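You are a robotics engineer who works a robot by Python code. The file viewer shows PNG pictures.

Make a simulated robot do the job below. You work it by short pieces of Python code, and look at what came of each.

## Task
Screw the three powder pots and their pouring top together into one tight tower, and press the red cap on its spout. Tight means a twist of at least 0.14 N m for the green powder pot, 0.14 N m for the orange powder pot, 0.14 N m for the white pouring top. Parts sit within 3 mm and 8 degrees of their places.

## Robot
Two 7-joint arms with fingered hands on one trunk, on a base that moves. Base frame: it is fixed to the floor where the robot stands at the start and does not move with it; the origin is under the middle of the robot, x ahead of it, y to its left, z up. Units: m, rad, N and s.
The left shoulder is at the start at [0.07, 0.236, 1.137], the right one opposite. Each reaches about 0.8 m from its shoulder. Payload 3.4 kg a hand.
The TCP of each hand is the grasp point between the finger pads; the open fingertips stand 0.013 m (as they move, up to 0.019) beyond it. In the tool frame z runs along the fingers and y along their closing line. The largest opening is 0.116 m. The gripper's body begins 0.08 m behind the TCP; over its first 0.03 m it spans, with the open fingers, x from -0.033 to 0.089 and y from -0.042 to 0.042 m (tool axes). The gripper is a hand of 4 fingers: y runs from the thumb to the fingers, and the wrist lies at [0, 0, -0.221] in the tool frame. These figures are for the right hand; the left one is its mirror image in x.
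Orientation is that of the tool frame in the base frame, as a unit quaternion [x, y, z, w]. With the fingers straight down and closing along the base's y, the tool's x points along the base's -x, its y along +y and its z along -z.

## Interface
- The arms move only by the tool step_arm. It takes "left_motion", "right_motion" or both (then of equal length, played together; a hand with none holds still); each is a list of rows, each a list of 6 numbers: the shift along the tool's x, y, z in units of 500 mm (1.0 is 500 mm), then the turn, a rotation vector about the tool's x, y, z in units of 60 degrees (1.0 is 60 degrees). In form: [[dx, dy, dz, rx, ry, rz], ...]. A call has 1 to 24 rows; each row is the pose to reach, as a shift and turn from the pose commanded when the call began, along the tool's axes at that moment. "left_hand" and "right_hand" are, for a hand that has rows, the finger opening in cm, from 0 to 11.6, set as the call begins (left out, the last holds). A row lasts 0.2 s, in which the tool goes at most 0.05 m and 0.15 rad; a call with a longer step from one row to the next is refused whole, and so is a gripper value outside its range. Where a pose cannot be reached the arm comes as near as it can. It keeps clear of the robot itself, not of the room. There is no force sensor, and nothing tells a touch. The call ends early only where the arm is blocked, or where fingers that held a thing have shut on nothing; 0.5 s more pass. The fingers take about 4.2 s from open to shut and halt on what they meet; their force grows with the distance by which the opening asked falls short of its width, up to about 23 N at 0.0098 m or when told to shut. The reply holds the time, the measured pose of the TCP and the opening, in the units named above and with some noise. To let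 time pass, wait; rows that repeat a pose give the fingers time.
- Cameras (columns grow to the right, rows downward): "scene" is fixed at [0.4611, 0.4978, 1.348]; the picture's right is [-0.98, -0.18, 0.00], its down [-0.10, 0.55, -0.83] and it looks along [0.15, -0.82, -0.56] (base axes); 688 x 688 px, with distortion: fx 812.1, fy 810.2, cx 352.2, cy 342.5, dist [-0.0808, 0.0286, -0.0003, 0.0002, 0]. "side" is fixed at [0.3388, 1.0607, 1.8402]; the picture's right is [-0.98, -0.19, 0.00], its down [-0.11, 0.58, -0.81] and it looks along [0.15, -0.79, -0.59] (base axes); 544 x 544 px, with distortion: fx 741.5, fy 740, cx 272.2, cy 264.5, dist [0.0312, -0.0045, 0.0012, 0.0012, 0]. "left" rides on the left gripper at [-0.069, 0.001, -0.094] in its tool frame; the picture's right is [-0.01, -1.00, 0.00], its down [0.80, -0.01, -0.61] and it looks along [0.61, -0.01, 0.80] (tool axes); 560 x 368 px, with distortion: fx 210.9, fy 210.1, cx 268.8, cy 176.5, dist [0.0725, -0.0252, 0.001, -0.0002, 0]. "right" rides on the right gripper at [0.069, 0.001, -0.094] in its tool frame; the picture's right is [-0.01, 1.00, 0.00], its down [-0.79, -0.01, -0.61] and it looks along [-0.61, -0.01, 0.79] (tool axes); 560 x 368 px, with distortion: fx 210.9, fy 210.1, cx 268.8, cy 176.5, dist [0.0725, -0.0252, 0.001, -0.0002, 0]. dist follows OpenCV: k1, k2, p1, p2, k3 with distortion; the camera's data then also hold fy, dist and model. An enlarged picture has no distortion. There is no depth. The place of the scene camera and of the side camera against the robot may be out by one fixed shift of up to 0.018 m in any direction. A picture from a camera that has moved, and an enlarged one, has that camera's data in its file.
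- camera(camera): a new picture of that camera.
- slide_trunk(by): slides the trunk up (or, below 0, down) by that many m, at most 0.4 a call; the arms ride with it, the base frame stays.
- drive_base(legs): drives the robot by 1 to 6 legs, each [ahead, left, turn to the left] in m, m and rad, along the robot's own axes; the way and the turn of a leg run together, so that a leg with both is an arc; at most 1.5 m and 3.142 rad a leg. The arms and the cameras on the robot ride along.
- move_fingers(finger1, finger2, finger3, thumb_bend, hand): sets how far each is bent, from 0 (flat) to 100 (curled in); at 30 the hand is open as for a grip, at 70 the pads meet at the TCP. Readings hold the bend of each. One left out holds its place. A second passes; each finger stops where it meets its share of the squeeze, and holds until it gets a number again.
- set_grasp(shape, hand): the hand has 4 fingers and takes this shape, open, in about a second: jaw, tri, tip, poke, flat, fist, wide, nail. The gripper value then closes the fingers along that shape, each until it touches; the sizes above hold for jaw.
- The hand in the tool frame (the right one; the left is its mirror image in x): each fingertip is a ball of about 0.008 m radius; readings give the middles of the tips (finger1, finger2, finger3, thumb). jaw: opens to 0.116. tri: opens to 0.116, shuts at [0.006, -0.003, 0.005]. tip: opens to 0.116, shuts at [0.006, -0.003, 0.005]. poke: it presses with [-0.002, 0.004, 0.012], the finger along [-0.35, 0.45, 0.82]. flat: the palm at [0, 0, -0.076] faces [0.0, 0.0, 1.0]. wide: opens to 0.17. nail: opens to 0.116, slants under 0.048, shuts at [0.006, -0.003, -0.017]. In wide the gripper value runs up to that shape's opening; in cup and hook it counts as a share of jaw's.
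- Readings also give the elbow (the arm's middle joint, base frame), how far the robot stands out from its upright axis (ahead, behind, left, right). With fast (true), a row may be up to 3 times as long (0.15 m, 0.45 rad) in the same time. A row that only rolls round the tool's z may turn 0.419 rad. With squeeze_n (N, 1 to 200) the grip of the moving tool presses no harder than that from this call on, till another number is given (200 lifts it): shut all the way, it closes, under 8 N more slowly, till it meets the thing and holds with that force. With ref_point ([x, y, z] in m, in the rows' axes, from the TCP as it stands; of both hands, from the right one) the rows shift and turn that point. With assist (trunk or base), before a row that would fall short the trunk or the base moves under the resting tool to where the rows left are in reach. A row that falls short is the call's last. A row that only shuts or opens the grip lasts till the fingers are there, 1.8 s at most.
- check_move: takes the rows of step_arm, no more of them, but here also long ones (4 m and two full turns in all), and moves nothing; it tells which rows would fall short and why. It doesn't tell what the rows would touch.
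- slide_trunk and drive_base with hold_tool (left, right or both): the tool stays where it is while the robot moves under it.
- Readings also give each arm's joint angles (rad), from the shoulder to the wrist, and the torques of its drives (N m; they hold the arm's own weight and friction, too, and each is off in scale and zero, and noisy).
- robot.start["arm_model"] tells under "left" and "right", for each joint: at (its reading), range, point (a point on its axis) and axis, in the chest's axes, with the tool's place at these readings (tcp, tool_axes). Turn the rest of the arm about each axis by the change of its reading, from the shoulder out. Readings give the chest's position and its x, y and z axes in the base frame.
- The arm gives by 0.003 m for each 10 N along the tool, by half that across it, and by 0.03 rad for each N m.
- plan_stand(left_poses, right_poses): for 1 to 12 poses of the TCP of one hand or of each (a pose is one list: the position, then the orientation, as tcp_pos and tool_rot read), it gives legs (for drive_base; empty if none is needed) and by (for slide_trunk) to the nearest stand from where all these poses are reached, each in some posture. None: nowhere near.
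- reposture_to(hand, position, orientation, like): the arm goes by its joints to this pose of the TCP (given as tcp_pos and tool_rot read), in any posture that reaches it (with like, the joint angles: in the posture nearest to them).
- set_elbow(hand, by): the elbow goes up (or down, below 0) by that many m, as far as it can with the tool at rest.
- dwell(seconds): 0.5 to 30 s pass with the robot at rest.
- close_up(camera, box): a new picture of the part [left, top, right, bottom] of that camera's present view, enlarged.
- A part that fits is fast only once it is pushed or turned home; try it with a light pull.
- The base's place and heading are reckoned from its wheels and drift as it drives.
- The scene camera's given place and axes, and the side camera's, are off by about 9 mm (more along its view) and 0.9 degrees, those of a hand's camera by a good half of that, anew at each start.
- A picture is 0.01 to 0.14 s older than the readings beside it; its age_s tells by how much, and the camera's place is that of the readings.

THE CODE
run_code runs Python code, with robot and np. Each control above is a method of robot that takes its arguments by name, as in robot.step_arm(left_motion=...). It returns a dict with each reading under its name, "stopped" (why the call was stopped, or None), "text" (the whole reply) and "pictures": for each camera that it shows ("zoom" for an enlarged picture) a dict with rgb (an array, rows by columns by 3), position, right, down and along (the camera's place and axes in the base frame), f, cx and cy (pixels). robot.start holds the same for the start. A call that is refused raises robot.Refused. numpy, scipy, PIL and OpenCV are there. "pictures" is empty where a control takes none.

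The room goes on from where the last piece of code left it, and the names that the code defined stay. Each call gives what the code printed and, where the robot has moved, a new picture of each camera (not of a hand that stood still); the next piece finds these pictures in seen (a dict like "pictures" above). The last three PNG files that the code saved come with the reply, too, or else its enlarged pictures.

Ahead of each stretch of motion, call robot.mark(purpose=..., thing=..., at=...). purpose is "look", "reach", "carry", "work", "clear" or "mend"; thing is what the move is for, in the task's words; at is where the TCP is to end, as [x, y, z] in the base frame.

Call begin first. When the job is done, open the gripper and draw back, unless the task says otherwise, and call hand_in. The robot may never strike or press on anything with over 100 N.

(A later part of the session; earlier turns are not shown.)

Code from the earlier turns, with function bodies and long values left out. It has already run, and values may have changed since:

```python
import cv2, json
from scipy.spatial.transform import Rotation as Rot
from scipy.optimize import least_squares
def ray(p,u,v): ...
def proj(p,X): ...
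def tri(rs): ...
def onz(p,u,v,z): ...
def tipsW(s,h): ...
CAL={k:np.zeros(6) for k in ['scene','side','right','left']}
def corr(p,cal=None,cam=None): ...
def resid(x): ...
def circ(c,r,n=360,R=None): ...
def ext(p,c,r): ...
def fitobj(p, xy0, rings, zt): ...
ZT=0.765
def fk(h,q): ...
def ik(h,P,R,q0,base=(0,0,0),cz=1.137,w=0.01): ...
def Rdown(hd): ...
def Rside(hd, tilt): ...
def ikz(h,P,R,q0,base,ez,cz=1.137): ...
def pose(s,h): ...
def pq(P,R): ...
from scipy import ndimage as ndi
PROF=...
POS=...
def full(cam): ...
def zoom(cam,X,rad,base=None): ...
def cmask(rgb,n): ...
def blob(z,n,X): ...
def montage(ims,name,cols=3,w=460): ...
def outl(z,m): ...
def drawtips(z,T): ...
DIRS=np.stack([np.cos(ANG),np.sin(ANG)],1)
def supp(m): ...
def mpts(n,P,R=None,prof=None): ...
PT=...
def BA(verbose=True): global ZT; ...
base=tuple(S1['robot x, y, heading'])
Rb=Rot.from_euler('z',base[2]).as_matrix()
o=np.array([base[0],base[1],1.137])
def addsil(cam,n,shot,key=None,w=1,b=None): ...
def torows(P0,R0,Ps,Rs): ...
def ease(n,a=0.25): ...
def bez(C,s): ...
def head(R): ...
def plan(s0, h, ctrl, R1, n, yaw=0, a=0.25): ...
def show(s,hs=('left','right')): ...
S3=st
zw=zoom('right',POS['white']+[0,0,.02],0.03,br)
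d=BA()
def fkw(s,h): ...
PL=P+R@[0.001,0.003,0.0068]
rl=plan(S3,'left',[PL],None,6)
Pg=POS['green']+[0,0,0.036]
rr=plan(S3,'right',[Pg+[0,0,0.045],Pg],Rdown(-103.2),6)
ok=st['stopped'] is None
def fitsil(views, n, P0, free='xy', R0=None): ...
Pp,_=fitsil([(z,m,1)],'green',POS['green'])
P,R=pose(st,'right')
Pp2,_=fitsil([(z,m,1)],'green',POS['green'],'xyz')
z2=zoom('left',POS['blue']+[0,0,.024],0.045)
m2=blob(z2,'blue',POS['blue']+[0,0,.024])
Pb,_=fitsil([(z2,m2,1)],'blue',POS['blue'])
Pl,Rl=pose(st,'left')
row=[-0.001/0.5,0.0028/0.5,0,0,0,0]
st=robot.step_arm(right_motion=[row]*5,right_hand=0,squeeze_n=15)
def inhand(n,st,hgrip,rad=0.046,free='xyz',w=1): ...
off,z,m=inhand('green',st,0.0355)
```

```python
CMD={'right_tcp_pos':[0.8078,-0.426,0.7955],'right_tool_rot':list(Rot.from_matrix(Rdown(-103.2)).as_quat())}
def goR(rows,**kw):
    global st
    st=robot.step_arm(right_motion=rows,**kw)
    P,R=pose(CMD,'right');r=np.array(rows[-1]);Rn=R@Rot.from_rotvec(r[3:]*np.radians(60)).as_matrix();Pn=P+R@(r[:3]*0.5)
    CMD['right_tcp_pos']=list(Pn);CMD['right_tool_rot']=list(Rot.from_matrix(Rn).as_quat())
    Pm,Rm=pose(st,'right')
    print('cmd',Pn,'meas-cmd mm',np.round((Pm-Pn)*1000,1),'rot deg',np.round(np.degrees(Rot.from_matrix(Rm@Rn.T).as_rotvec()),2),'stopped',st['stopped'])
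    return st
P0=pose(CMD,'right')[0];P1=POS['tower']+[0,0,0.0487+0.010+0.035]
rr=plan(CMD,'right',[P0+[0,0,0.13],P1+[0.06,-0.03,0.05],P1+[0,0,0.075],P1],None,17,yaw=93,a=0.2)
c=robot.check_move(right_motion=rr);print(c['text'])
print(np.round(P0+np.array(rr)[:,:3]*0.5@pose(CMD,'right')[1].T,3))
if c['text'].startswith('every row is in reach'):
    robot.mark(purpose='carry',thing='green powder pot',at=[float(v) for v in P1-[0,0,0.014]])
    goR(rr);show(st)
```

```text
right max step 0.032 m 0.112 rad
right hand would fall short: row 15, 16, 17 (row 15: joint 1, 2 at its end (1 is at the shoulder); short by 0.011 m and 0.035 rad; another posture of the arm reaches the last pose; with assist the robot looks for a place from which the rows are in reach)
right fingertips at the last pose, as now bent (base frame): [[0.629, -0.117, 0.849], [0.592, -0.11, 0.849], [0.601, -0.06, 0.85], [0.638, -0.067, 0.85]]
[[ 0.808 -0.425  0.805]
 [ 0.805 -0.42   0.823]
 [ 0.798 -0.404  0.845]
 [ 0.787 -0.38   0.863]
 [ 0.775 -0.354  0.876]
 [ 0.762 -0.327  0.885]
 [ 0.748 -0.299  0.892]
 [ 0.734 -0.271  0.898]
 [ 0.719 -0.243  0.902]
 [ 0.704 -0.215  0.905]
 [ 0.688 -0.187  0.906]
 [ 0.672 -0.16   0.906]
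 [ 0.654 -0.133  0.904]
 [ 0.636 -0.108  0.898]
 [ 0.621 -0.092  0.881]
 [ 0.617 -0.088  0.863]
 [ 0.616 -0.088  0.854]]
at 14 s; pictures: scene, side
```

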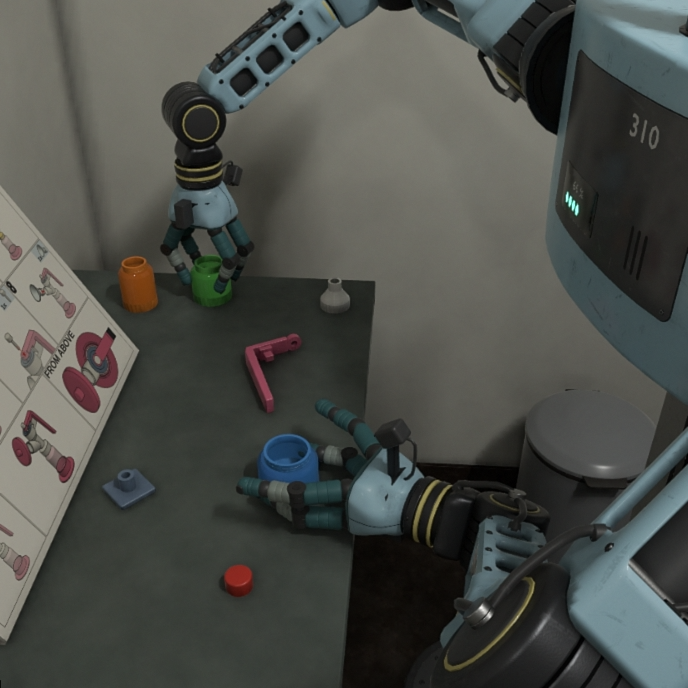

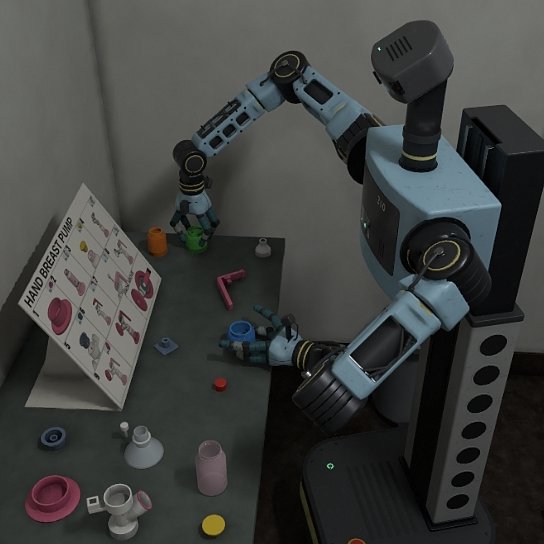

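```python
qn=np.array(st['right_joint angles'])
Pa=P0+[-0.012,0.03,0.075]
qa,e,pts=ikz('right',Pa,Rdown(-93),qn,base,1.187);print(qa,e)
for ez in [1.10,1.16]:
    Pb_=POS['tower']+[0.0,0,0.135]
    qb,e,pts=ikz('right',Pb_,Rdown(-10),np.array([1.5,.6,-1.8,2,1.5,-1.2,-2.7]),base,ez);print(qb,e,pts[3])
    for s in np.linspace(0,1,9):
        p,R,pts=fk('right',qa+(qb-qa)*s);print('    ',Rb@p+o,(Rb@R)[:,2],Rb@pts[3]+o)
```

```text
[-0.6303  1.8333  0.3493  1.8082  1.7174 -1.2385 -2.3737] 4.60046504826822e-09
[ 1.3979  0.6306 -1.4727  2.0994  1.4504 -1.6362 -2.7019] 5.026682093412396e-13 [ 0.6681 -0.3879  1.1   ]
     [ 0.7927 -0.3972  0.8705] [-0.  0. -1.] [ 0.5565 -0.5648  1.187 ]
     [ 0.7698 -0.4104  0.8572] [-0.0392  0.0651 -0.9971] [ 0.5322 -0.5851  1.159 ]
     [ 0.7466 -0.3874  0.8386] [-0.0914  0.1583 -0.9831] [ 0.5214 -0.5913  1.1209]
     [ 0.726  -0.3355  0.8261] [-0.1506  0.2474 -0.9571] [ 0.5267 -0.5825  1.0814]
     [ 0.7055 -0.2676  0.827 ] [-0.2093  0.3012 -0.9303] [ 0.5469 -0.5594  1.0493]
     [ 0.6817 -0.1988  0.8411] [-0.2509  0.2993 -0.9206] [ 0.5777 -0.5245  1.0322]
     [ 0.6541 -0.1418  0.8617] [-0.2477  0.2385 -0.939 ] [ 0.6126 -0.4817  1.0348]
     [ 0.6281 -0.1045  0.881 ] [-0.1697  0.1313 -0.9767] [ 0.644  -0.4351  1.0582]
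     [ 0.6131 -0.0891  0.895 ] [-0. -0. -1.] [ 0.665  -0.3891  1.1   ]
[ 1.6841  0.6208 -1.7519  2.0994  1.5953 -1.4243 -2.6917] 1.6067655969917554e-10 [ 0.6702 -0.3847  1.16  ]
     [ 0.7927 -0.3972  0.8705] [-0.  0. -1.] [ 0.5565 -0.5648  1.187 ]
     [ 0.7723 -0.4053  0.8581] [-0.0271  0.0952 -0.9951] [ 0.5312 -0.5856  1.1591]
     [ 0.7516 -0.3725  0.8409] [-0.07    0.2203 -0.9729] [ 0.5221 -0.5909  1.1202]
     [ 0.7323 -0.3086  0.8328] [-0.1277  0.3352 -0.9335] [ 0.5317 -0.5797  1.0815]
     [ 0.7095 -0.2308  0.8406] [-0.1952  0.4016 -0.8948] [ 0.5576 -0.5534  1.0542]
     [ 0.6791 -0.1584  0.8601] [-0.2517  0.3957 -0.8832] [ 0.5932 -0.5158  1.0467]
     [ 0.6444 -0.1067  0.8801] [-0.26    0.3148 -0.9129] [ 0.6294 -0.4719  1.0631]
     [ 0.6173 -0.0835  0.8914] [-0.1813  0.1746 -0.9678] [ 0.6566 -0.427   1.1026]
     [ 0.6131 -0.0891  0.895 ] [-0. -0. -1.] [ 0.6671 -0.386   1.16  ]
at 14 s; pictures: none, as the robot has not moved
```

```python
Pa=P0+[-0.005,0.012,0.07]
qa,e,pts=ikz('right',Pa,Rdown(-90),qn,base,1.187)
for Pb_,hd in [([0.72,-0.27,0.90],-48),([0.68,-0.19,0.90],-32)]:
  for ez in [1.12,1.15]:
    qb,e,pts=ikz('right',np.array(Pb_),Rdown(hd),np.array([1.5,.6,-1.8,2,1.5,-1.2,-2.7]),base,ez)
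    T=[fk('right',qa+(qb-qa)*s) for s in np.linspace(0,1,15)]
    print(Pb_,ez,qb,'minz',min(t[0][2]+o[2] for t in T),'tilt',np.degrees(np.arccos(min(-t[1][2,2] for t in T))))
```

```text
[0.72, -0.27, 0.9] 1.12 [ 1.3457  1.2861 -1.3819  2.132   1.5055 -1.5817 -2.6571] minz 0.8612157147904089 tilt 7.8448704231639725
[0.72, -0.27, 0.9] 1.15 [ 1.7563  1.282  -1.8285  2.132   1.5754 -1.4761 -2.6539] minz 0.8569458523229829 tilt 10.721713517017088
[0.68, -0.19, 0.9] 1.12 [ 1.4471  1.0361 -1.4938  2.1675  1.5048 -1.5818 -2.6473] minz 0.8443329160448113 tilt 14.513925419463469
[0.68, -0.19, 0.9] 1.15 [ 1.6721  1.0309 -1.7366  2.1675  1.5722 -1.4764 -2.6439] minz 0.8440357633727075 tilt 16.983783914920842
at 14 s; pictures: none, as the robot has not moved
```

```python
def fl(v): return [float(a) for a in v]
robot.mark(purpose='carry',thing='green powder pot',at=fl(P1-[0,0,0.014]))
goR(plan(CMD,'right',[P0+[0,0,0.04],Pa],None,4,yaw=13))
assert st['stopped'] is None and st['right_gripper_width']>0.03
Pm=np.array([0.72,-0.27,0.90]);Rm=Rdown(-48)
qb,e,pts=ikz('right',Pm,Rm,np.array([1.5,.6,-1.8,2,1.5,-1.2,-2.7]),base,1.127)
st=robot.reposture_to(hand='right',position=pq(Pm,Rm)[:3],orientation=pq(Pm,Rm)[3:],like=fl(qb));show(st)
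CMD={'right_tcp_pos':list(Pm),'right_tool_rot':pq(Pm,Rm)[3:]}
rr=plan(CMD,'right',[P1+[0.01,-0.015,0.055],P1+[0,0,0.05],P1],None,11,yaw=46)
c=robot.check_move(right_motion=rr);print(c['text'])
if c['text'].startswith('every row is in reach') and st['stopped'] is None and st['right_gripper_width']>0.03:
    goR(rr);show(st)
```

```text
right max step 0.022 m 0.069 rad
cmd [ 0.8028 -0.414   0.8655] meas-cmd mm [-0.6 -0.8  2.2] rot deg [0.   0.16 0.12] stopped None
t 19.1 stopped None chest [0.245, -0.1519, 1.1367]
left [ 0.6117 -0.0855  0.7994] z [ 0.9349 -0.3518 -0.0467] head 164.5 w 0.1172 bend [30.0, 50.0, 51.0, 30.0]
  q [1.016, 0.353, -2.269, 1.876, -1.03, -1.272, -2.597] tau [8.45, -0.74, 4.76, 3.41, -0.64, -0.52, -0.05] elbow [0.3897, 0.2421, 0.9819]
  tips [[-0.0194, 0.0665, 0.0053], [0.0193, 0.0348, 0.0096], [0.0189, -0.0354, 0.0097], [-0.019, -0.066, 0.0054]]
right [ 0.7192 -0.2709  0.9003] z [-0.0071 -0.0012 -1.    ] head -48.2 w 0.0348 bend [58.0, 58.0, 59.0, 58.0]
  q [1.401, 1.293, -1.431, 2.129, 1.522, -1.576, -2.66] tau [9.94, 0.9, 6.77, 0.37, -0.03, 0.03, -0.01] elbow [0.5836, -0.5428, 1.1231]
  tips [[0.0187, 0.0266, 0.0047], [-0.0184, 0.025, 0.0035], [-0.0192, -0.0246, 0.0042], [0.0194, -0.024, 0.004]]
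right max step 0.027 m 0.089 rad
every row is in reach
right fingertips at the last pose, as now bent (base frame): [[0.634, -0.115, 0.849], [0.596, -0.112, 0.85], [0.598, -0.062, 0.85], [0.636, -0.065, 0.85]]
cmd [ 0.6162 -0.0879  0.8537] meas-cmd mm [0.1 2.  0.4] rot deg [ 0.11 -0.12  0.17] stopped None
t 22.8 stopped None chest [0.2459, -0.1515, 1.1356]
left [ 0.6113 -0.0846  0.7976] z [ 0.9368 -0.3466 -0.0467] head 164.7 w 0.1172 bend [30.0, 50.0, 51.0, 30.0]
  q [1.016, 0.353, -2.269, 1.878, -1.03, -1.272, -2.599] tau [8.87, -0.44, 5.24, 3.75, -0.65, -0.59, -0.03] elbow [0.3926, 0.2396, 0.9823]
  tips [[-0.0194, 0.0665, 0.0053], [0.0193, 0.0348, 0.0096], [0.0189, -0.0354, 0.0097], [-0.019, -0.066, 0.0054]]
right [ 0.6163 -0.0859  0.8541] z [ 0.002  0.002 -1.   ] head -1.8 w 0.0356 bend [58.0, 58.0, 59.0, 58.0]
  q [1.349, 0.632, -1.552, 2.073, 1.358, -1.56, -2.857] tau [13.4, 0.41, 6.6, 0.88, -0.01, 0.05, -0.03] elbow [0.6599, -0.3846, 1.0832]
  tips [[0.0189, 0.0262, 0.0038], [-0.0184, 0.025, 0.0035], [-0.0192, -0.0246, 0.0042], [0.0194, -0.024, 0.004]]
["right joints allow a turn about the tool's z of: [5.934, -0.175]"]
at 23 s; pictures: scene, right, side
```

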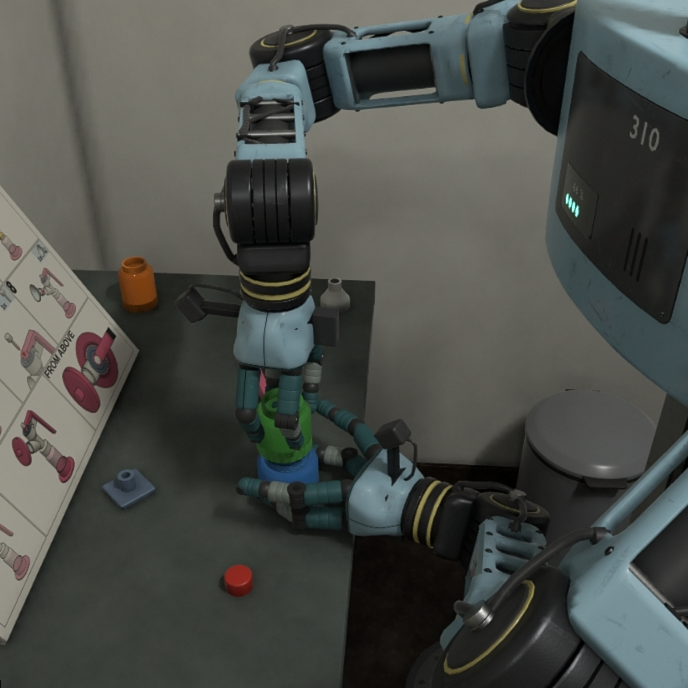

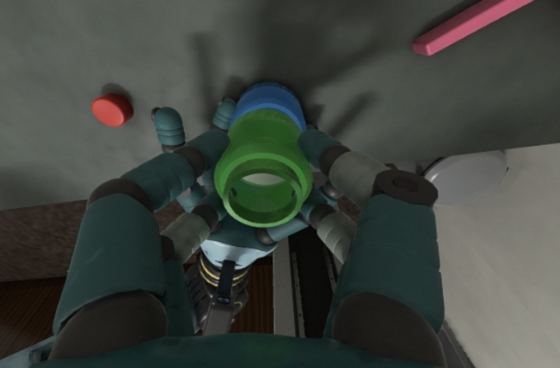

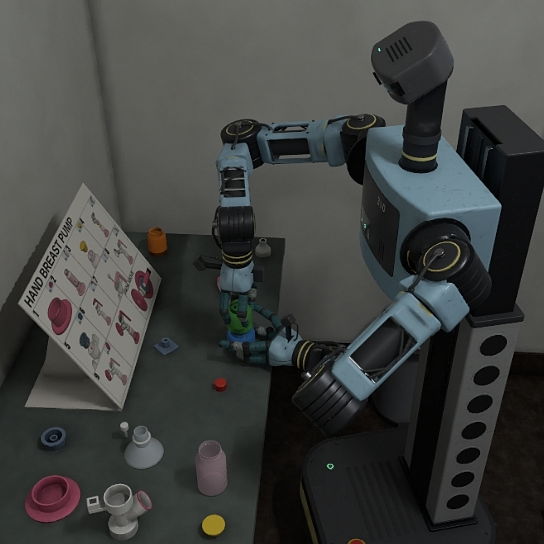

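```python
def drawmodel(z,items,c=None):
    im=np.ascontiguousarray(z['rgb']).copy();im=np.clip((im/255.)**0.7*255,0,255).astype(np.uint8);c=c or corr(z)
    for n,P,R in items:
        for h,r_ in PROF[n]:
            for u,v in proj(c,circ(P+R[:,2]*h,r_,48,R)): cv2.circle(im,(int(round(u*16)),int(round(v*16))),10,(255,255,0),-1,cv2.LINE_AA,4)
    return im
def allblob(z,n,P,R,pad=25):
    m=ndi.binary_opening(cmask(z['rgb'],n),iterations=2)
    hull=cv2.convexHull(np.round(proj(corr(z),mpts(n,P,R))).astype(np.int32));H=np.zeros(m.shape,np.uint8);cv2.fillConvexPoly(H,hull,1)
    near=ndi.distance_transform_edt(H==0)<pad;lab,k=ndi.label(m&near)
    sz=np.bincount(lab.ravel());sz[0]=0
    return np.isin(lab,np.nonzero(sz>250)[0])
def pairfit(zs,items,tiltsd=0.01):
    ms=[[allblob(z,n,P,R) for n,P,R in items] for z in zs];ss=[[supp(m) if m.any() else None for m in r] for r in ms];k=len(items)
    def un(x):
        it=[(n,P+x[5*i:5*i+3],Rot.from_rotvec(np.r_[x[5*i+3:5*i+5],0]).as_matrix()@R) for i,(n,P,R) in enumerate(items)]
        cs=[corr(z,{z['cam']:CAL[z['cam']]+np.r_[x[5*k+3*j:5*k+3*j+3],0,0,0]}) for j,z in enumerate(zs)]
        return it,cs
    def raw(x):
        it,cs=un(x);return [[((proj(c,mpts(*t))@DIRS.T).max(0)-s) if s is not None else np.zeros(16) for t,s in zip(it,sr)] for c,sr in zip(cs,ss)]
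    x=np.zeros(5*k+3*len(zs))
    for thr in [20,10,5,3,2,1.5]:
        r=np.ravel(raw(x));w=np.where(r>0,1/(1+(r/thr)**4),1/(1+(r/thr/2)**2))
        def f(x):
            pr=[x[0:3]/[.002,.002,.0003],x[3:5]/tiltsd]+[x[5*i:5*i+5]/[.01,.01,.01,.03,.03] for i in range(1,k)]+[x[5*k:]/0.001]
            return np.r_[np.ravel(raw(x))*w,np.concatenate(pr)]
        x=least_squares(f,x,x_scale=0.01).x
    it,cs=un(x)
    for n,P,R in it: print(n,P,'axis',R[:,2])
    for z,r in zip(zs,raw(x)):
        for t,q in zip(it,r): print('  ',z['cam'],t[0],np.round(q).astype(int))
    montage([drawmodel(z,it,c) for z,c in zip(zs,cs)],'m1.png',len(zs),600)
    return it
I3=np.eye(3)
def views(X,rad,cams=('left','scene','right')): return [zoom(c,X,rad) for c in cams]
Pt=pose(st,'right')[0]
it=pairfit(views(POS['tower']+[0,0,.058],0.068),[('blue',POS['tower'],I3),('green',Pt-[0,0,.035],I3)])
print('offset mm',(it[1][1]-it[0][1]-it[0][2][:,2]*.0487)*1000)
```

```text
blue [ 0.6174 -0.0877  0.7598] axis [-0.0001  0.0044  1.    ]
green [ 0.6189 -0.0861  0.8171] axis [ 0.0067 -0.0109  0.9999]
   left blue [-1  0  0  0  0  0  0 -1 -1 -1  4 12 24 11  5 -1]
   left green [-3  1  2  4  5  3  3  1  4  0  4  4  3  0  2  0]
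   scene blue [  0  13  38  74 120  91  51  18  -1   1  15  50  68  29   5   0]
   scene green [ 0  2  1 -1  0 -1  0 -1  9  1 -1 -2  0  8 -1 -2]
   right blue [ 0  7 22 43 68 56 31 13  3  0  0  0 -1  0  0 -1]
   right green [-1 -1  1  3  0  4  9 -3 -2  0  1  0  0  0  1  1]
offset mm [1.5192 1.453  8.622 ]
at 23 s; pictures: m1.png
```

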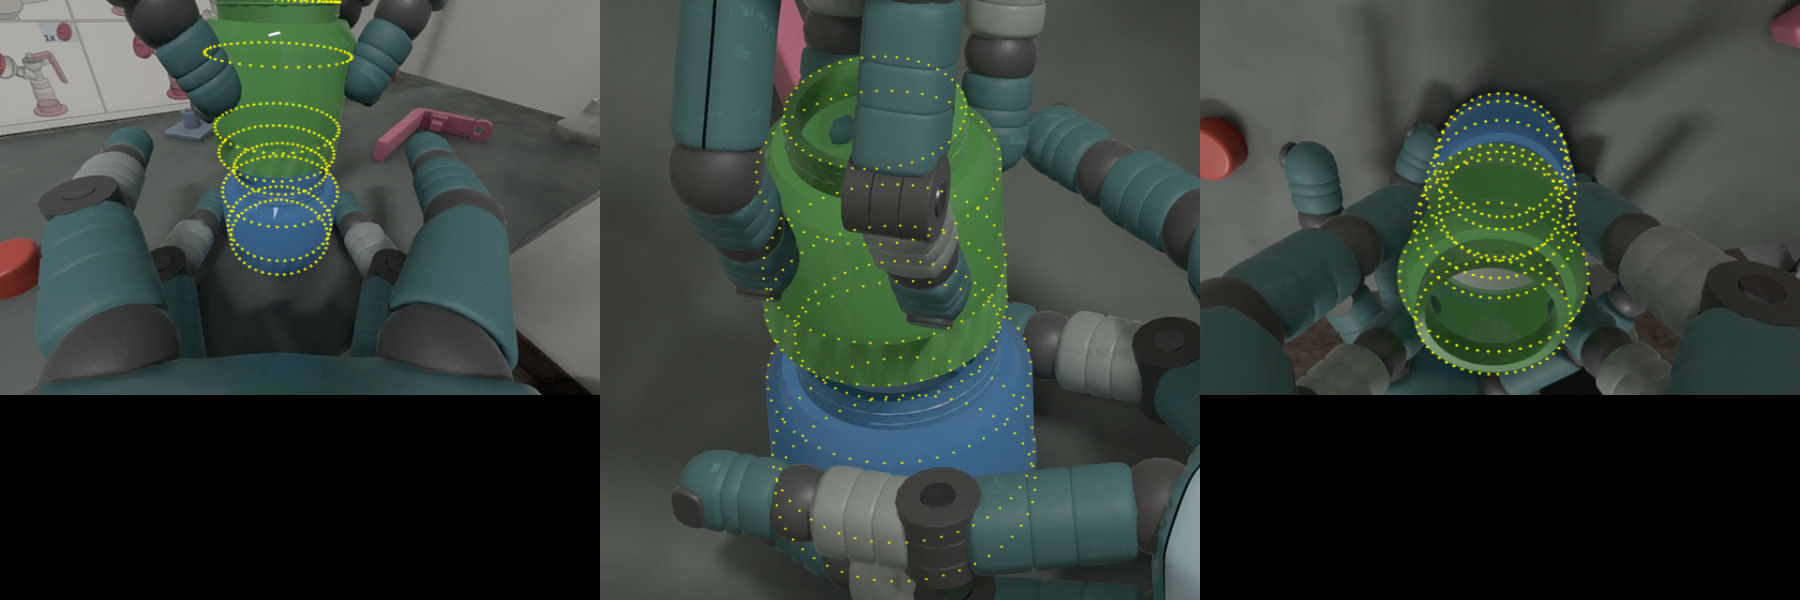

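```python
POS['tower']=np.r_[it[0][1][:2],ZT]
def nudge(d,n=3,yaw=0,R1=None,**kw):
    P=pose(CMD,'right')[0];return goR(plan(CMD,'right',[P+np.array(d)],R1,n,yaw=yaw),**kw)
nudge([-0.0014,-0.0004,-0.007],3);show(st,['right'])
it=pairfit(views(POS['tower']+[0,0,.05],0.05),[('blue',POS['tower'],I3),('green',POS['tower']+[0,0,.0503],I3)])
print('offset mm',(it[1][1]-it[0][1]-it[0][2][:,2]*.0487)*1000)
```

```text
right max step 0.003 m 0.000 rad
cmd [ 0.6148 -0.0883  0.8467] meas-cmd mm [ 0.7  1.7 -0.3] rot deg [ 0.11 -0.    0.17] stopped None
t 24.1 stopped None chest [0.2459, -0.1514, 1.1356]
right [ 0.6155 -0.0866  0.8464] z [ 0.     0.002 -1.   ] head -1.8 w 0.0356 bend [58.0, 58.0, 59.0, 58.0]
  q [1.337, 0.635, -1.562, 2.08, 1.34, -1.55, -2.852] tau [13.44, 0.35, 6.53, 1.19, -0.01, 0.04, 0.0] elbow [0.6605, -0.3866, 1.0832]
  tips [[0.0189, 0.0262, 0.0038], [-0.0184, 0.025, 0.0035], [-0.0192, -0.0246, 0.0042], [0.0194, -0.024, 0.004]]
["right joints allow a turn about the tool's z of: [5.934, -0.175]"]
blue [ 0.6173 -0.0883  0.76  ] axis [0.004  0.0089 1.    ]
green [ 0.6167 -0.0882  0.8112] axis [-0.0019 -0.0098  1.    ]
   left blue [ 0  0 -1  2 18  2 -1 -2 -1  0 12 29 55 33 14  0]
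   left green [-2  0  1  0 -1  0  1  0  3  1 20 25 28 19 18  8]
   scene blue [  0  15  45  89 143 108  62  22  -1   1  15  54  99  45   7  -1]
   scene green [-1  1  1 -2 -1 -1  0  0 11  1 -1 -2  0 11  0 -3]
   right blue [ 0 10 33 66 99 61 28  7 -1  1  1  0  0  0  0 -1]
   right green [ 0  0 10 23 51 27 17  0 -1  3  2  0 -1 -1  0  0]
offset mm [-0.7963 -0.382   2.4877]
at 24 s; pictures: scene, right, side, m1.png
```

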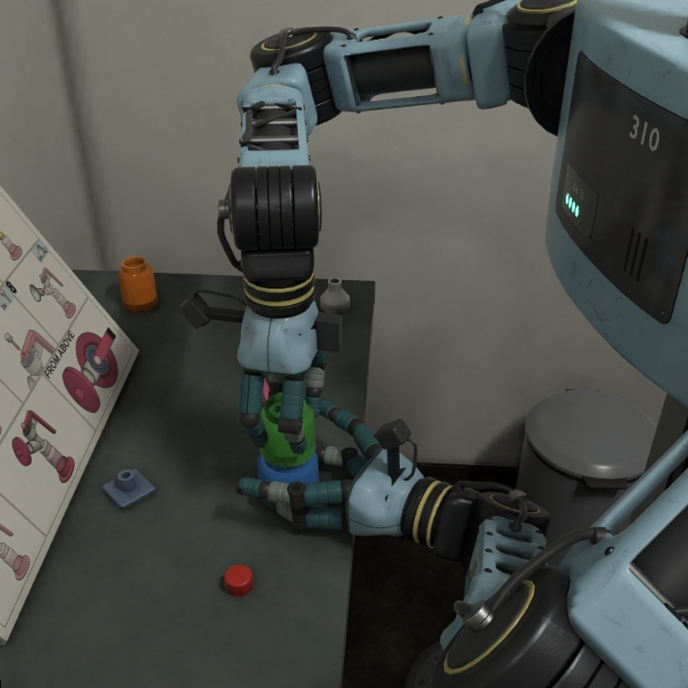

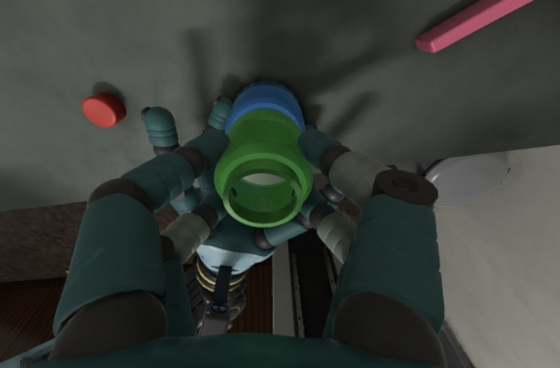

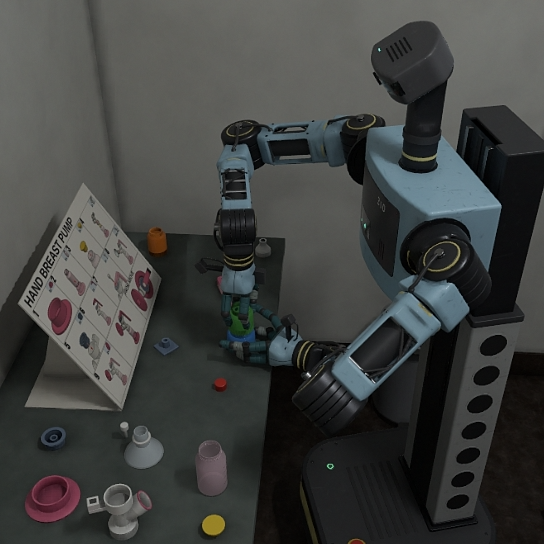

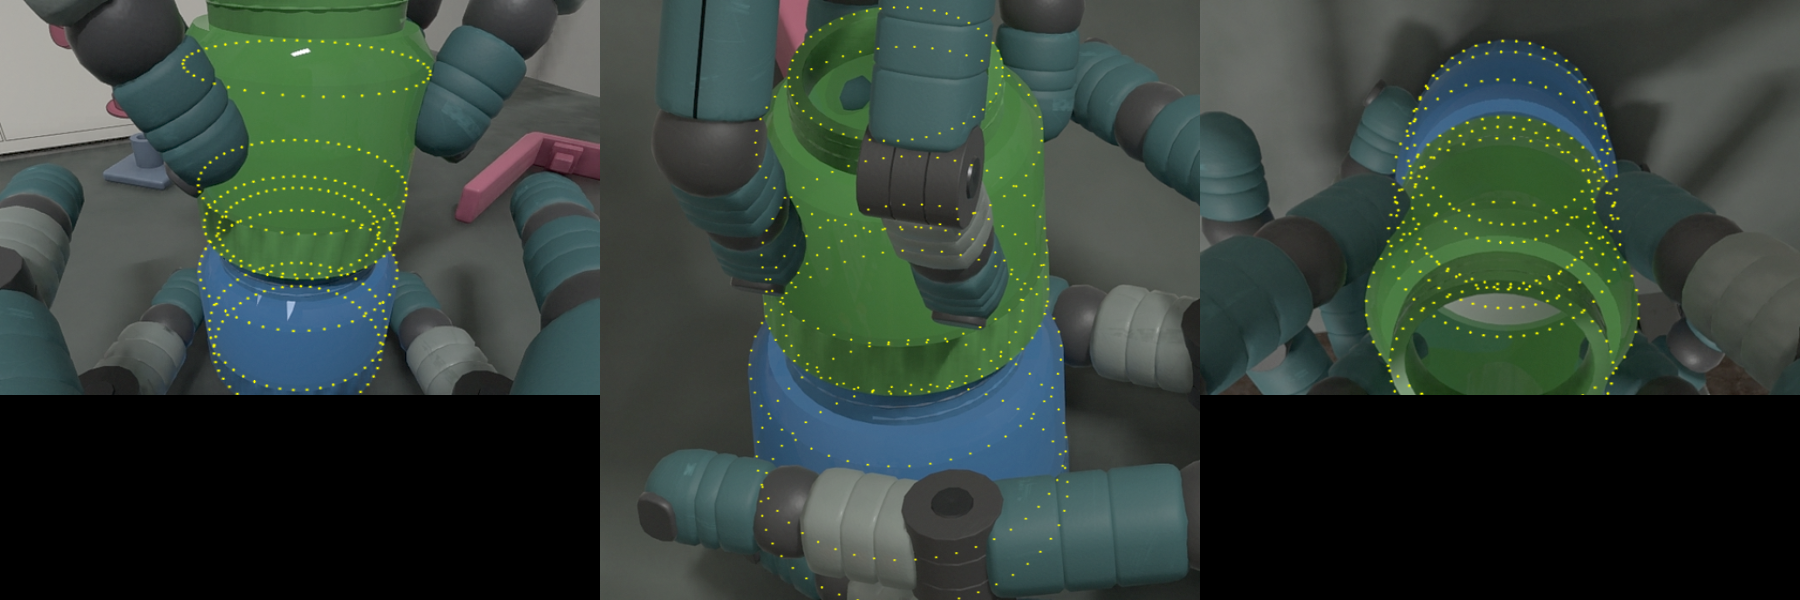

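```python
def jac(s,h):
    q=np.array(s[h+'_joint angles']);A=np.array(s['chest axes']).T;p,R,_=fk(h,q);J=np.zeros((6,7))
    for i in range(7):
        q2=q.copy();q2[i]+=1e-5;p2,R2,_=fk(h,q2);J[:3,i]=A@(p2-p)/1e-5;J[3:,i]=A@Rot.from_matrix(R2@R.T).as_rotvec()/1e-5
    return J
def force(s,s0,h='right'):
    dt=np.array(s[h+'_joint torques'])-np.array(s0[h+'_joint torques']);J=jac(s,h);w=1/np.array([.3,.3,.3,.3,.04,.04,.03])
    F=np.linalg.lstsq((J[[0,1,2,5]].T)*w[:,None],dt*w,rcond=None)[0];print(h,'force on the world N',np.round(F[:3],1),'Mz',round(F[3],3));return F
FREE=st
nudge([0.0004,0.0,-0.0072],4);show(st,['right']);force(st,FREE);force(st,FREE,'left')
it=pairfit(views(POS['tower']+[0,0,.045],0.055),[('blue',POS['tower'],I3),('green',POS['tower']+[0,0,.044],I3)])
print('offset mm',(it[1][1]-it[0][1]-it[0][2][:,2]*.0487)*1000)
```

```text
right max step 0.002 m 0.000 rad
cmd [ 0.6152 -0.0883  0.8395] meas-cmd mm [-0.3 -0.4  2.1] rot deg [ 0.23 -0.12  0.17] stopped None
t 25.5 stopped None chest [0.2454, -0.1514, 1.1357]
right [ 0.6149 -0.0887  0.8416] z [ 0.0021  0.004  -1.    ] head -1.8 w 0.0355 bend [58.0, 59.0, 59.0, 58.0]
  q [1.328, 0.639, -1.569, 2.077, 1.326, -1.539, -2.855] tau [11.29, 0.35, 4.16, 0.86, 0.09, -0.18, -0.01] elbow [0.6604, -0.3909, 1.0786]
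  tips [[0.0189, 0.0262, 0.0038], [-0.0184, 0.025, 0.0035], [-0.019, -0.0237, 0.0042], [0.0194, -0.024, 0.004]]
["right joints allow a turn about the tool's z of: [6.109, -0.175]"]
right force on the world N [-0.2 -1.  -6.7] Mz 0.016
left force on the world N [ 1.   0.5 -0. ] Mz -0.034
blue [ 0.617  -0.0876  0.7598] axis [0.0003 0.0054 1.    ]
green [ 0.6168 -0.0877  0.8066] axis [ 0.0059 -0.0064  1.    ]
   left blue [ 0  0  0  0  0  0  0 -1 -1  0 11 29 55 33 14  0]
   left green [ 0  2  3  1 -1  0  2  0  4  1  2  2  2 -4 -2  0]
   scene blue [ -1  16  45  90 144 109  62  23  -1   1  17  61  98  44   6  -1]
   scene green [ 1  2  1 -2 -1 -1  0  0 11  3 -1 -2  1 12  0 -3]
   right blue [ 0 14 37 68 99 63 31 11  2  0  0  0  0 -1 -1 -1]
   right green [ 0 -2  2  6 25 11 10 -4 -4  1  0  0  0  0  1  1]
offset mm [-0.2066 -0.3291 -1.9399]
at 26 s; pictures: scene, right, side, m1.png
```

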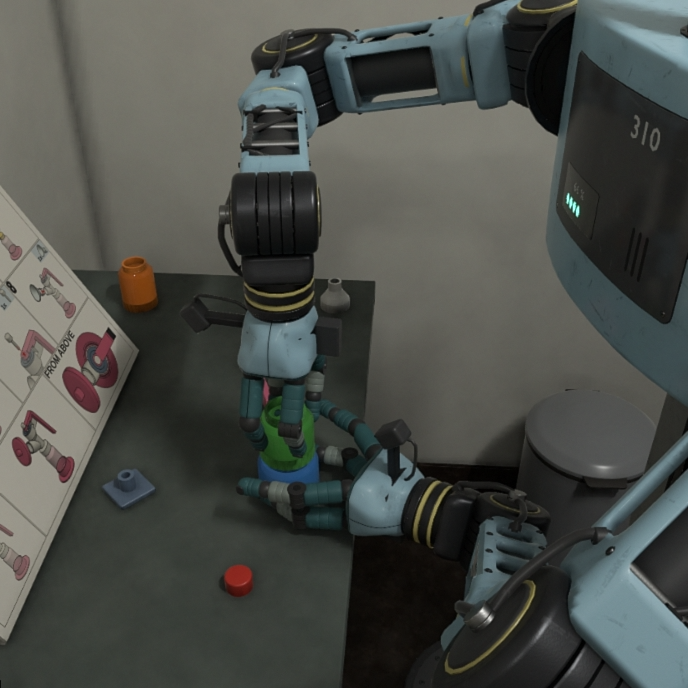

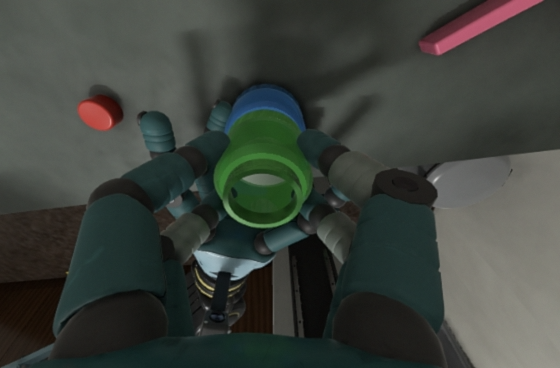

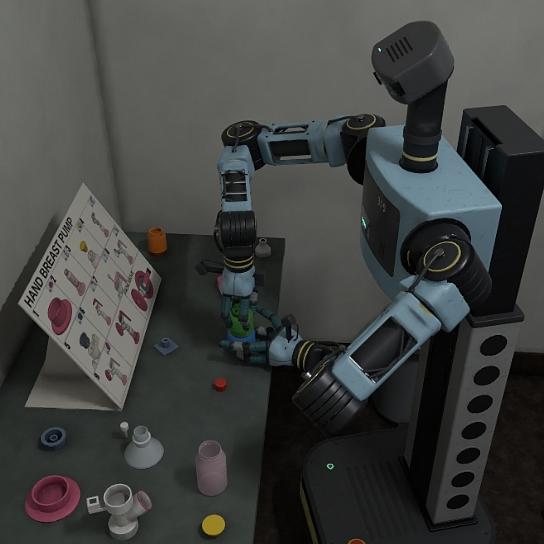

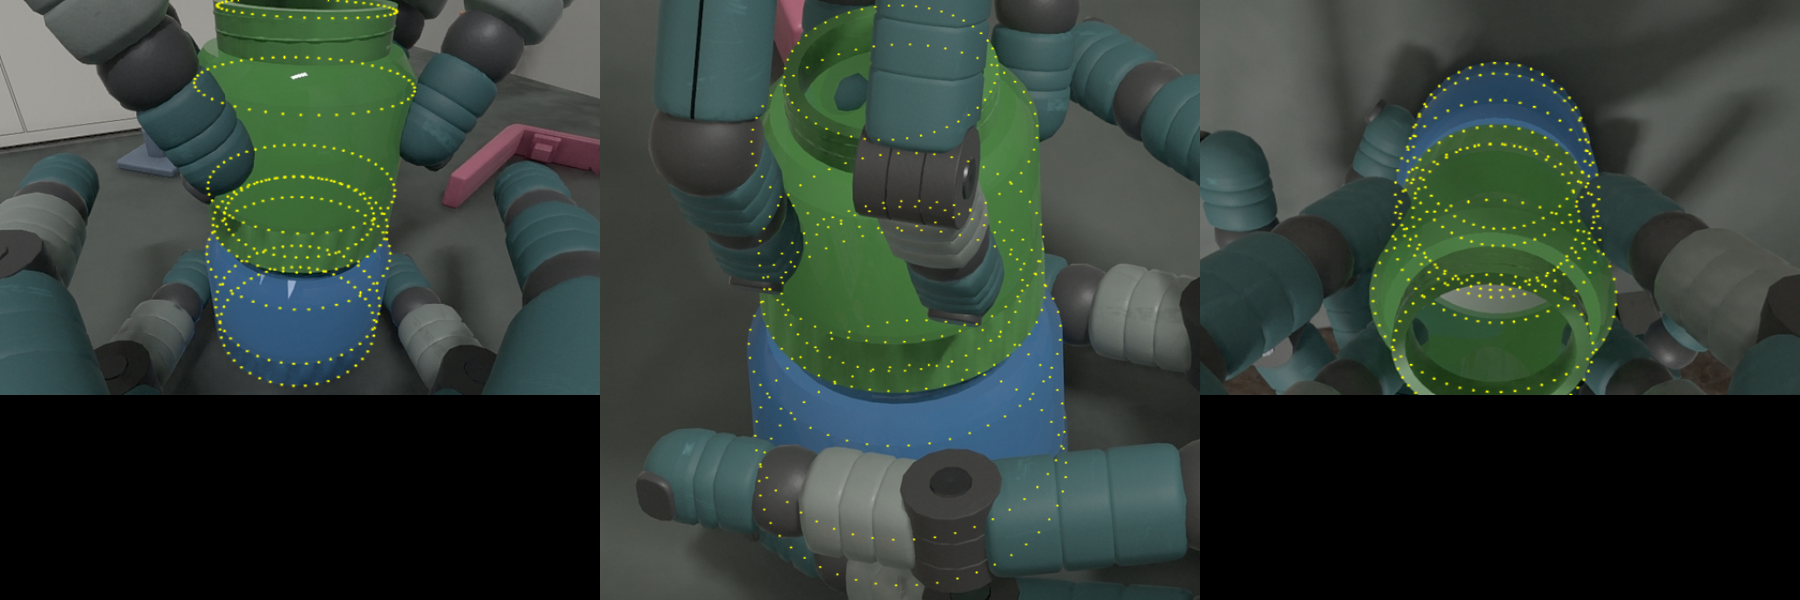

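```python
TURN=0
def screw(deg,n,pitch=0.003,dxy=(0,0),a=0.2):
    global TURN
    R=pose(CMD,'right')[1];dl=R.T@np.r_[dxy,0]
    rows=[[float(dl[0]*t/0.5),float(dl[1]*t/0.5),float(pitch*deg/360*t/0.5),0,0,float(deg*t/60)] for t in ease(n,a)]
    try: goR(rows)
    except robot.Refused as e:
        print('refused',e);goR(rows,fast=True)
    TURN+=deg;print('TURN',TURN,'q7',st['right_joint angles'][6],'tau7',st['right_joint torques'][6],'z',st['right_tcp_pos'][2],'w',st['right_gripper_width']);force(st,FREE);force(st,FREE,'left')
REF=views(POS['tower']+[0,0,.03],0.04,('left',))[0]
robot.mark(purpose='work',thing='green powder pot',at=fl(pose(CMD,'right')[0]-[0,0,0.003]))
screw(220,16,pitch=0.0027);show(st)
it=pairfit(views(POS['tower']+[0,0,.045],0.058),[('blue',POS['tower'],I3),('green',POS['tower']+[0,0,.044],I3)])
print('offset mm',(it[1][1]-it[0][1]-it[0][2][:,2]*.0487)*1000)
montage([REF['rgb'],views(POS['tower']+[0,0,.03],0.04,('left',))[0]['rgb']],'m2.png',2,700)
```

```text
cmd [ 0.6152 -0.0883  0.8378] meas-cmd mm [0.1 0.4 1.4] rot deg [-0.07  0.15  0.06] stopped None
TURN 220 q7 0.902 tau7 0.04 z 0.8392 w 0.0355
right force on the world N [-0.7  0.2 -5.7] Mz -0.031
left force on the world N [ 2.  -1.3  0. ] Mz 0.186
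t 29.4 stopped None chest [0.2454, -0.1523, 1.1366]
left [ 0.6109 -0.0845  0.7976] z [ 0.9359 -0.349  -0.048 ] head 164.7 w 0.1172 bend [30.0, 51.0, 50.0, 30.0]
  q [1.016, 0.353, -2.269, 1.876, -1.03, -1.271, -2.597] tau [9.14, -0.81, 5.62, 3.54, -0.67, -0.65, 0.0] elbow [0.3922, 0.2424, 0.9819]
  tips [[-0.0194, 0.0665, 0.0053], [0.0188, 0.034, 0.0101], [0.0189, -0.0354, 0.0097], [-0.019, -0.066, 0.0054]]
right [ 0.6153 -0.0879  0.8392] z [-0.0026 -0.0012 -1.    ] head 138.1 w 0.0355 bend [58.0, 59.0, 59.0, 58.0]
  q [1.009, 0.599, -1.26, 2.073, 1.15, -1.763, 0.902] tau [11.04, 0.02, 4.83, 1.62, 0.09, 0.1, 0.04] elbow [0.6408, -0.3893, 1.0162]
  tips [[0.0189, 0.0262, 0.0038], [-0.0184, 0.025, 0.0035], [-0.019, -0.0237, 0.0042], [0.0185, -0.0238, 0.004]]
["right joints allow a turn about the tool's z of: [2.269, -4.014]"]
blue [ 0.6161 -0.0868  0.7598] axis [ 0.0044 -0.0022  1.    ]
green [ 0.6167 -0.0871  0.8052] axis [-0.0269  0.0201  0.9994]
   left blue [-2 -1  0 -1 -1  0  0  0 -1  0 12 29 54 30 13 -1]
   left green [ 4  1  1  1  1  1  1  0  3  6  7  1  1 -1  1  0]
   scene blue [  1  16  46  90 143 107  60  21  -2   0  17  61  99  45   7   0]
   scene green [ 0  0  0 -1 -1 -1  0  1  4 29  3 -2 -1 -1  0 -1]
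   right blue [ 1 13 35 64 91 59 29  8 -2 -1  0  0  1 -1  0  0]
   right green [-1 -2  0  1  1  1  0 -1  0  1  0  0  1  0  0  0]
offset mm [ 0.3497 -0.1765 -3.2614]
at 29 s; pictures: scene, right, side, m1.png, m2.png
```

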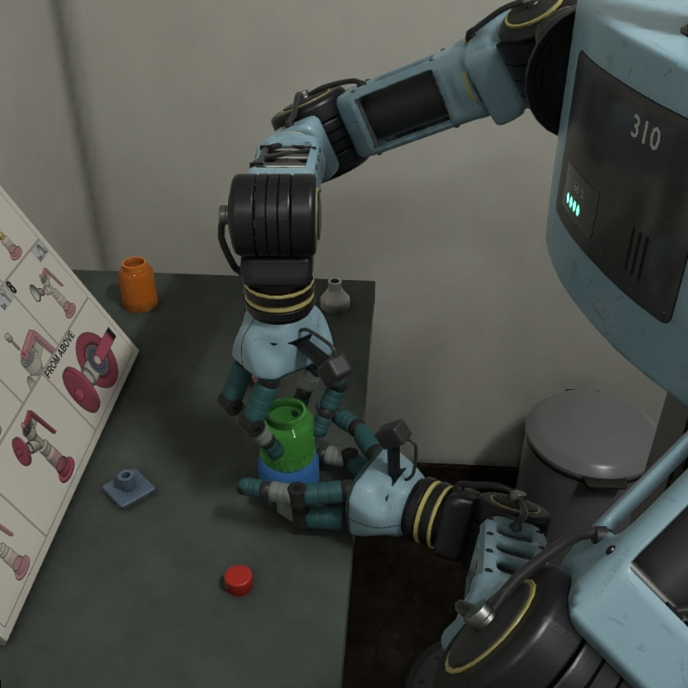

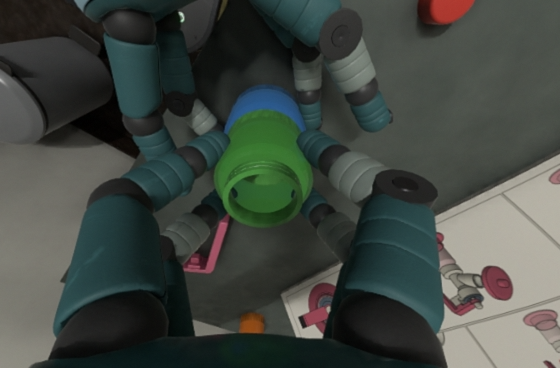

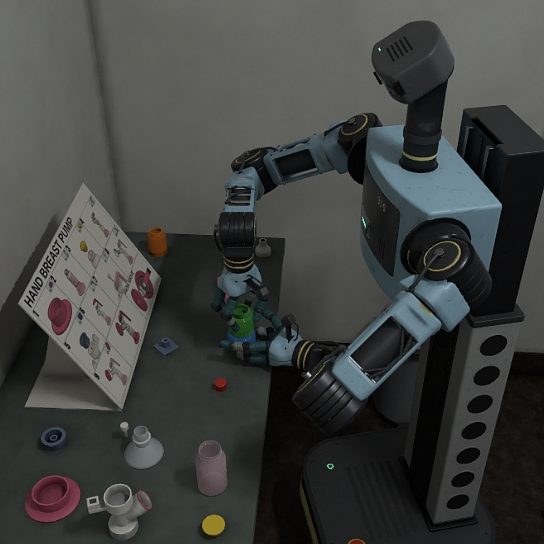

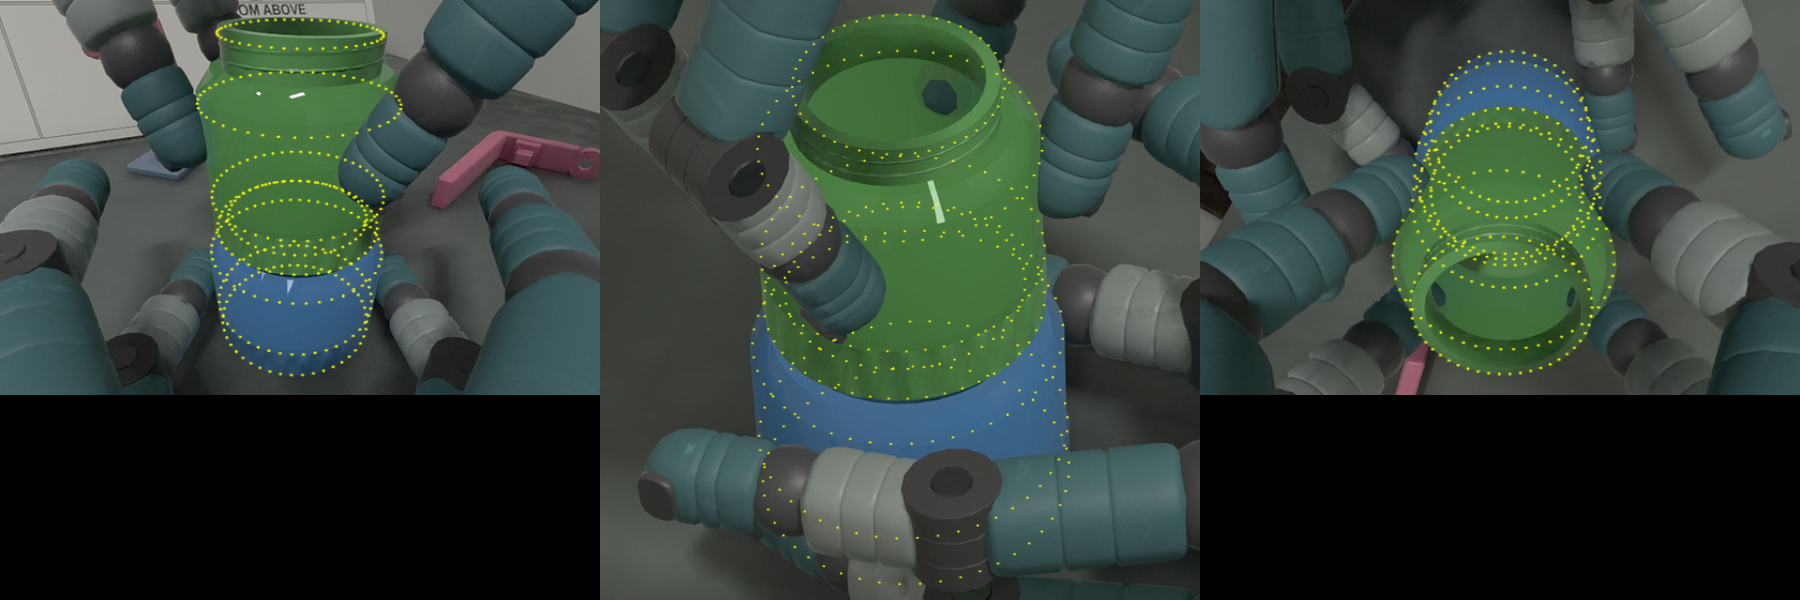

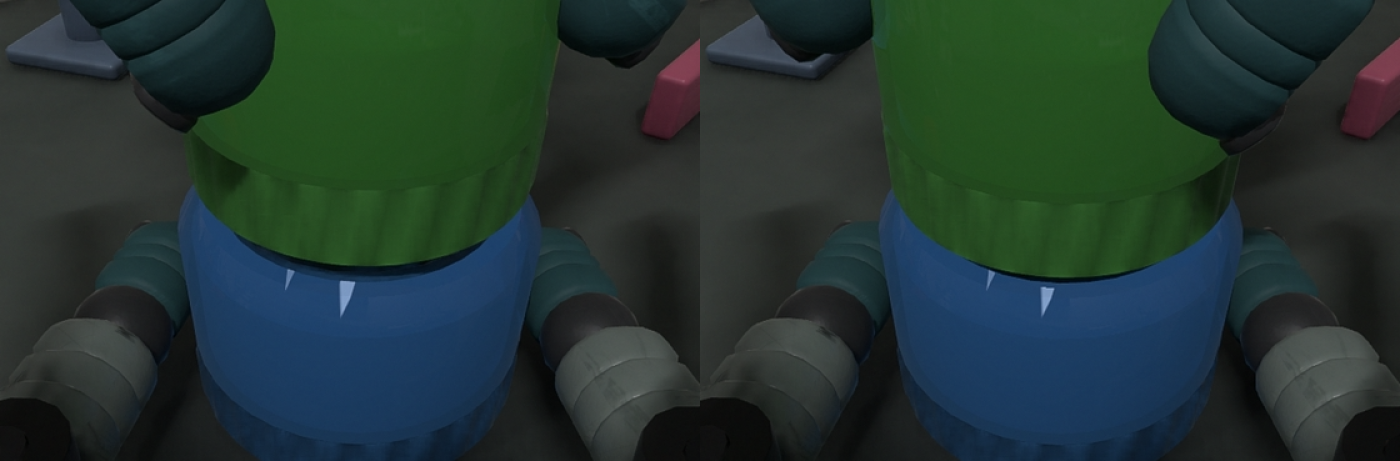

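```python
screw(65,5)
if st['right_joint torques'][6]<0.2: screw(50,4)
show(st)
it=pairfit(views(POS['tower']+[0,0,.045],0.058),[('blue',POS['tower'],I3),('green',POS['tower']+[0,0,.044],I3)])
print('offset mm',(it[1][1]-it[0][1]-it[0][2][:,2]*.0487)*1000)
montage([REF['rgb'],views(POS['tower']+[0,0,.03],0.04,('left',))[0]['rgb']],'m2.png',2,700)
```

```text
cmd [ 0.6152 -0.0883  0.8373] meas-cmd mm [0.  0.3 1.5] rot deg [0.18 0.14 0.17] stopped None
TURN 285 q7 2.011 tau7 0.05 z 0.8388 w 0.0355
right force on the world N [-0.7 -1.2 -4.8] Mz -0.043
left force on the world N [ 1.6  0.3 -0.1] Mz 0.041
cmd [ 0.6152 -0.0883  0.8369] meas-cmd mm [0.1 0.6 1.6] rot deg [-0.02  0.11 -0.04] stopped None
TURN 335 q7 2.871 tau7 0.02 z 0.8385 w 0.035
right force on the world N [-0.8 -0.4 -4.3] Mz -0.01
left force on the world N [ 1.  -0.6 -0. ] Mz 0.229
t 32.5 stopped None chest [0.2455, -0.151, 1.135]
left [ 0.6111 -0.0846  0.7976] z [ 0.9364 -0.3479 -0.0464] head 166.3 w 0.1172 bend [30.0, 51.0, 50.0, 30.0]
  q [1.018, 0.354, -2.269, 1.88, -1.03, -1.271, -2.599] tau [8.51, -0.73, 5.28, 2.96, -0.62, -0.74, -0.02] elbow [0.3933, 0.24, 0.9807]
  tips [[-0.0194, 0.0665, 0.0053], [0.0188, 0.034, 0.0101], [0.0189, -0.0354, 0.0097], [-0.019, -0.066, 0.0054]]
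right [ 0.6153 -0.0877  0.8385] z [-0.002  -0.0004 -1.    ] head 23.0 w 0.035 bend [58.0, 59.0, 59.0, 58.0]
  q [0.899, 0.562, -1.15, 2.073, 1.08, -1.841, 2.871] tau [11.29, -0.23, 4.87, 1.88, 0.12, -0.06, 0.02] elbow [0.6283, -0.3841, 0.9899]
  tips [[0.0189, 0.0262, 0.0038], [-0.0184, 0.025, 0.0035], [-0.019, -0.0237, 0.0042], [0.0195, -0.0238, 0.0039]]
["right joints allow a turn about the tool's z of: [0.175, -5.934]"]
blue [ 0.617  -0.0875  0.7598] axis [0.0007 0.0038 1.    ]
green [ 0.617  -0.0876  0.8045] axis [0.0031 0.0082 1.    ]
   left blue [ 0  0  0  0 -1  0  0 -1  0  0 12 30 55 33 15  1]
   left green [-1  1  1  0  0  0  1  0 10 38 27 12  1  0  0  0]
   scene blue [  0  16  45  90 143 108  62  22  -1   0  17  61 104  48   7  -1]
   scene green [ 2  1 -1 -1  0  0  0  1  1 -3 23  5  0 -2  1 29]
   right blue [ 2 15 37 67 95 61 31 11  2  0  1  0  0 -1  0 -1]
   right green [ 0 -2  0  2  1  0  1 -2 -1  0  0  0  0  0  1  1]
offset mm [-0.0289 -0.3009 -4.0044]
at 32 s; pictures: scene, right, side, m1.png, m2.png
```

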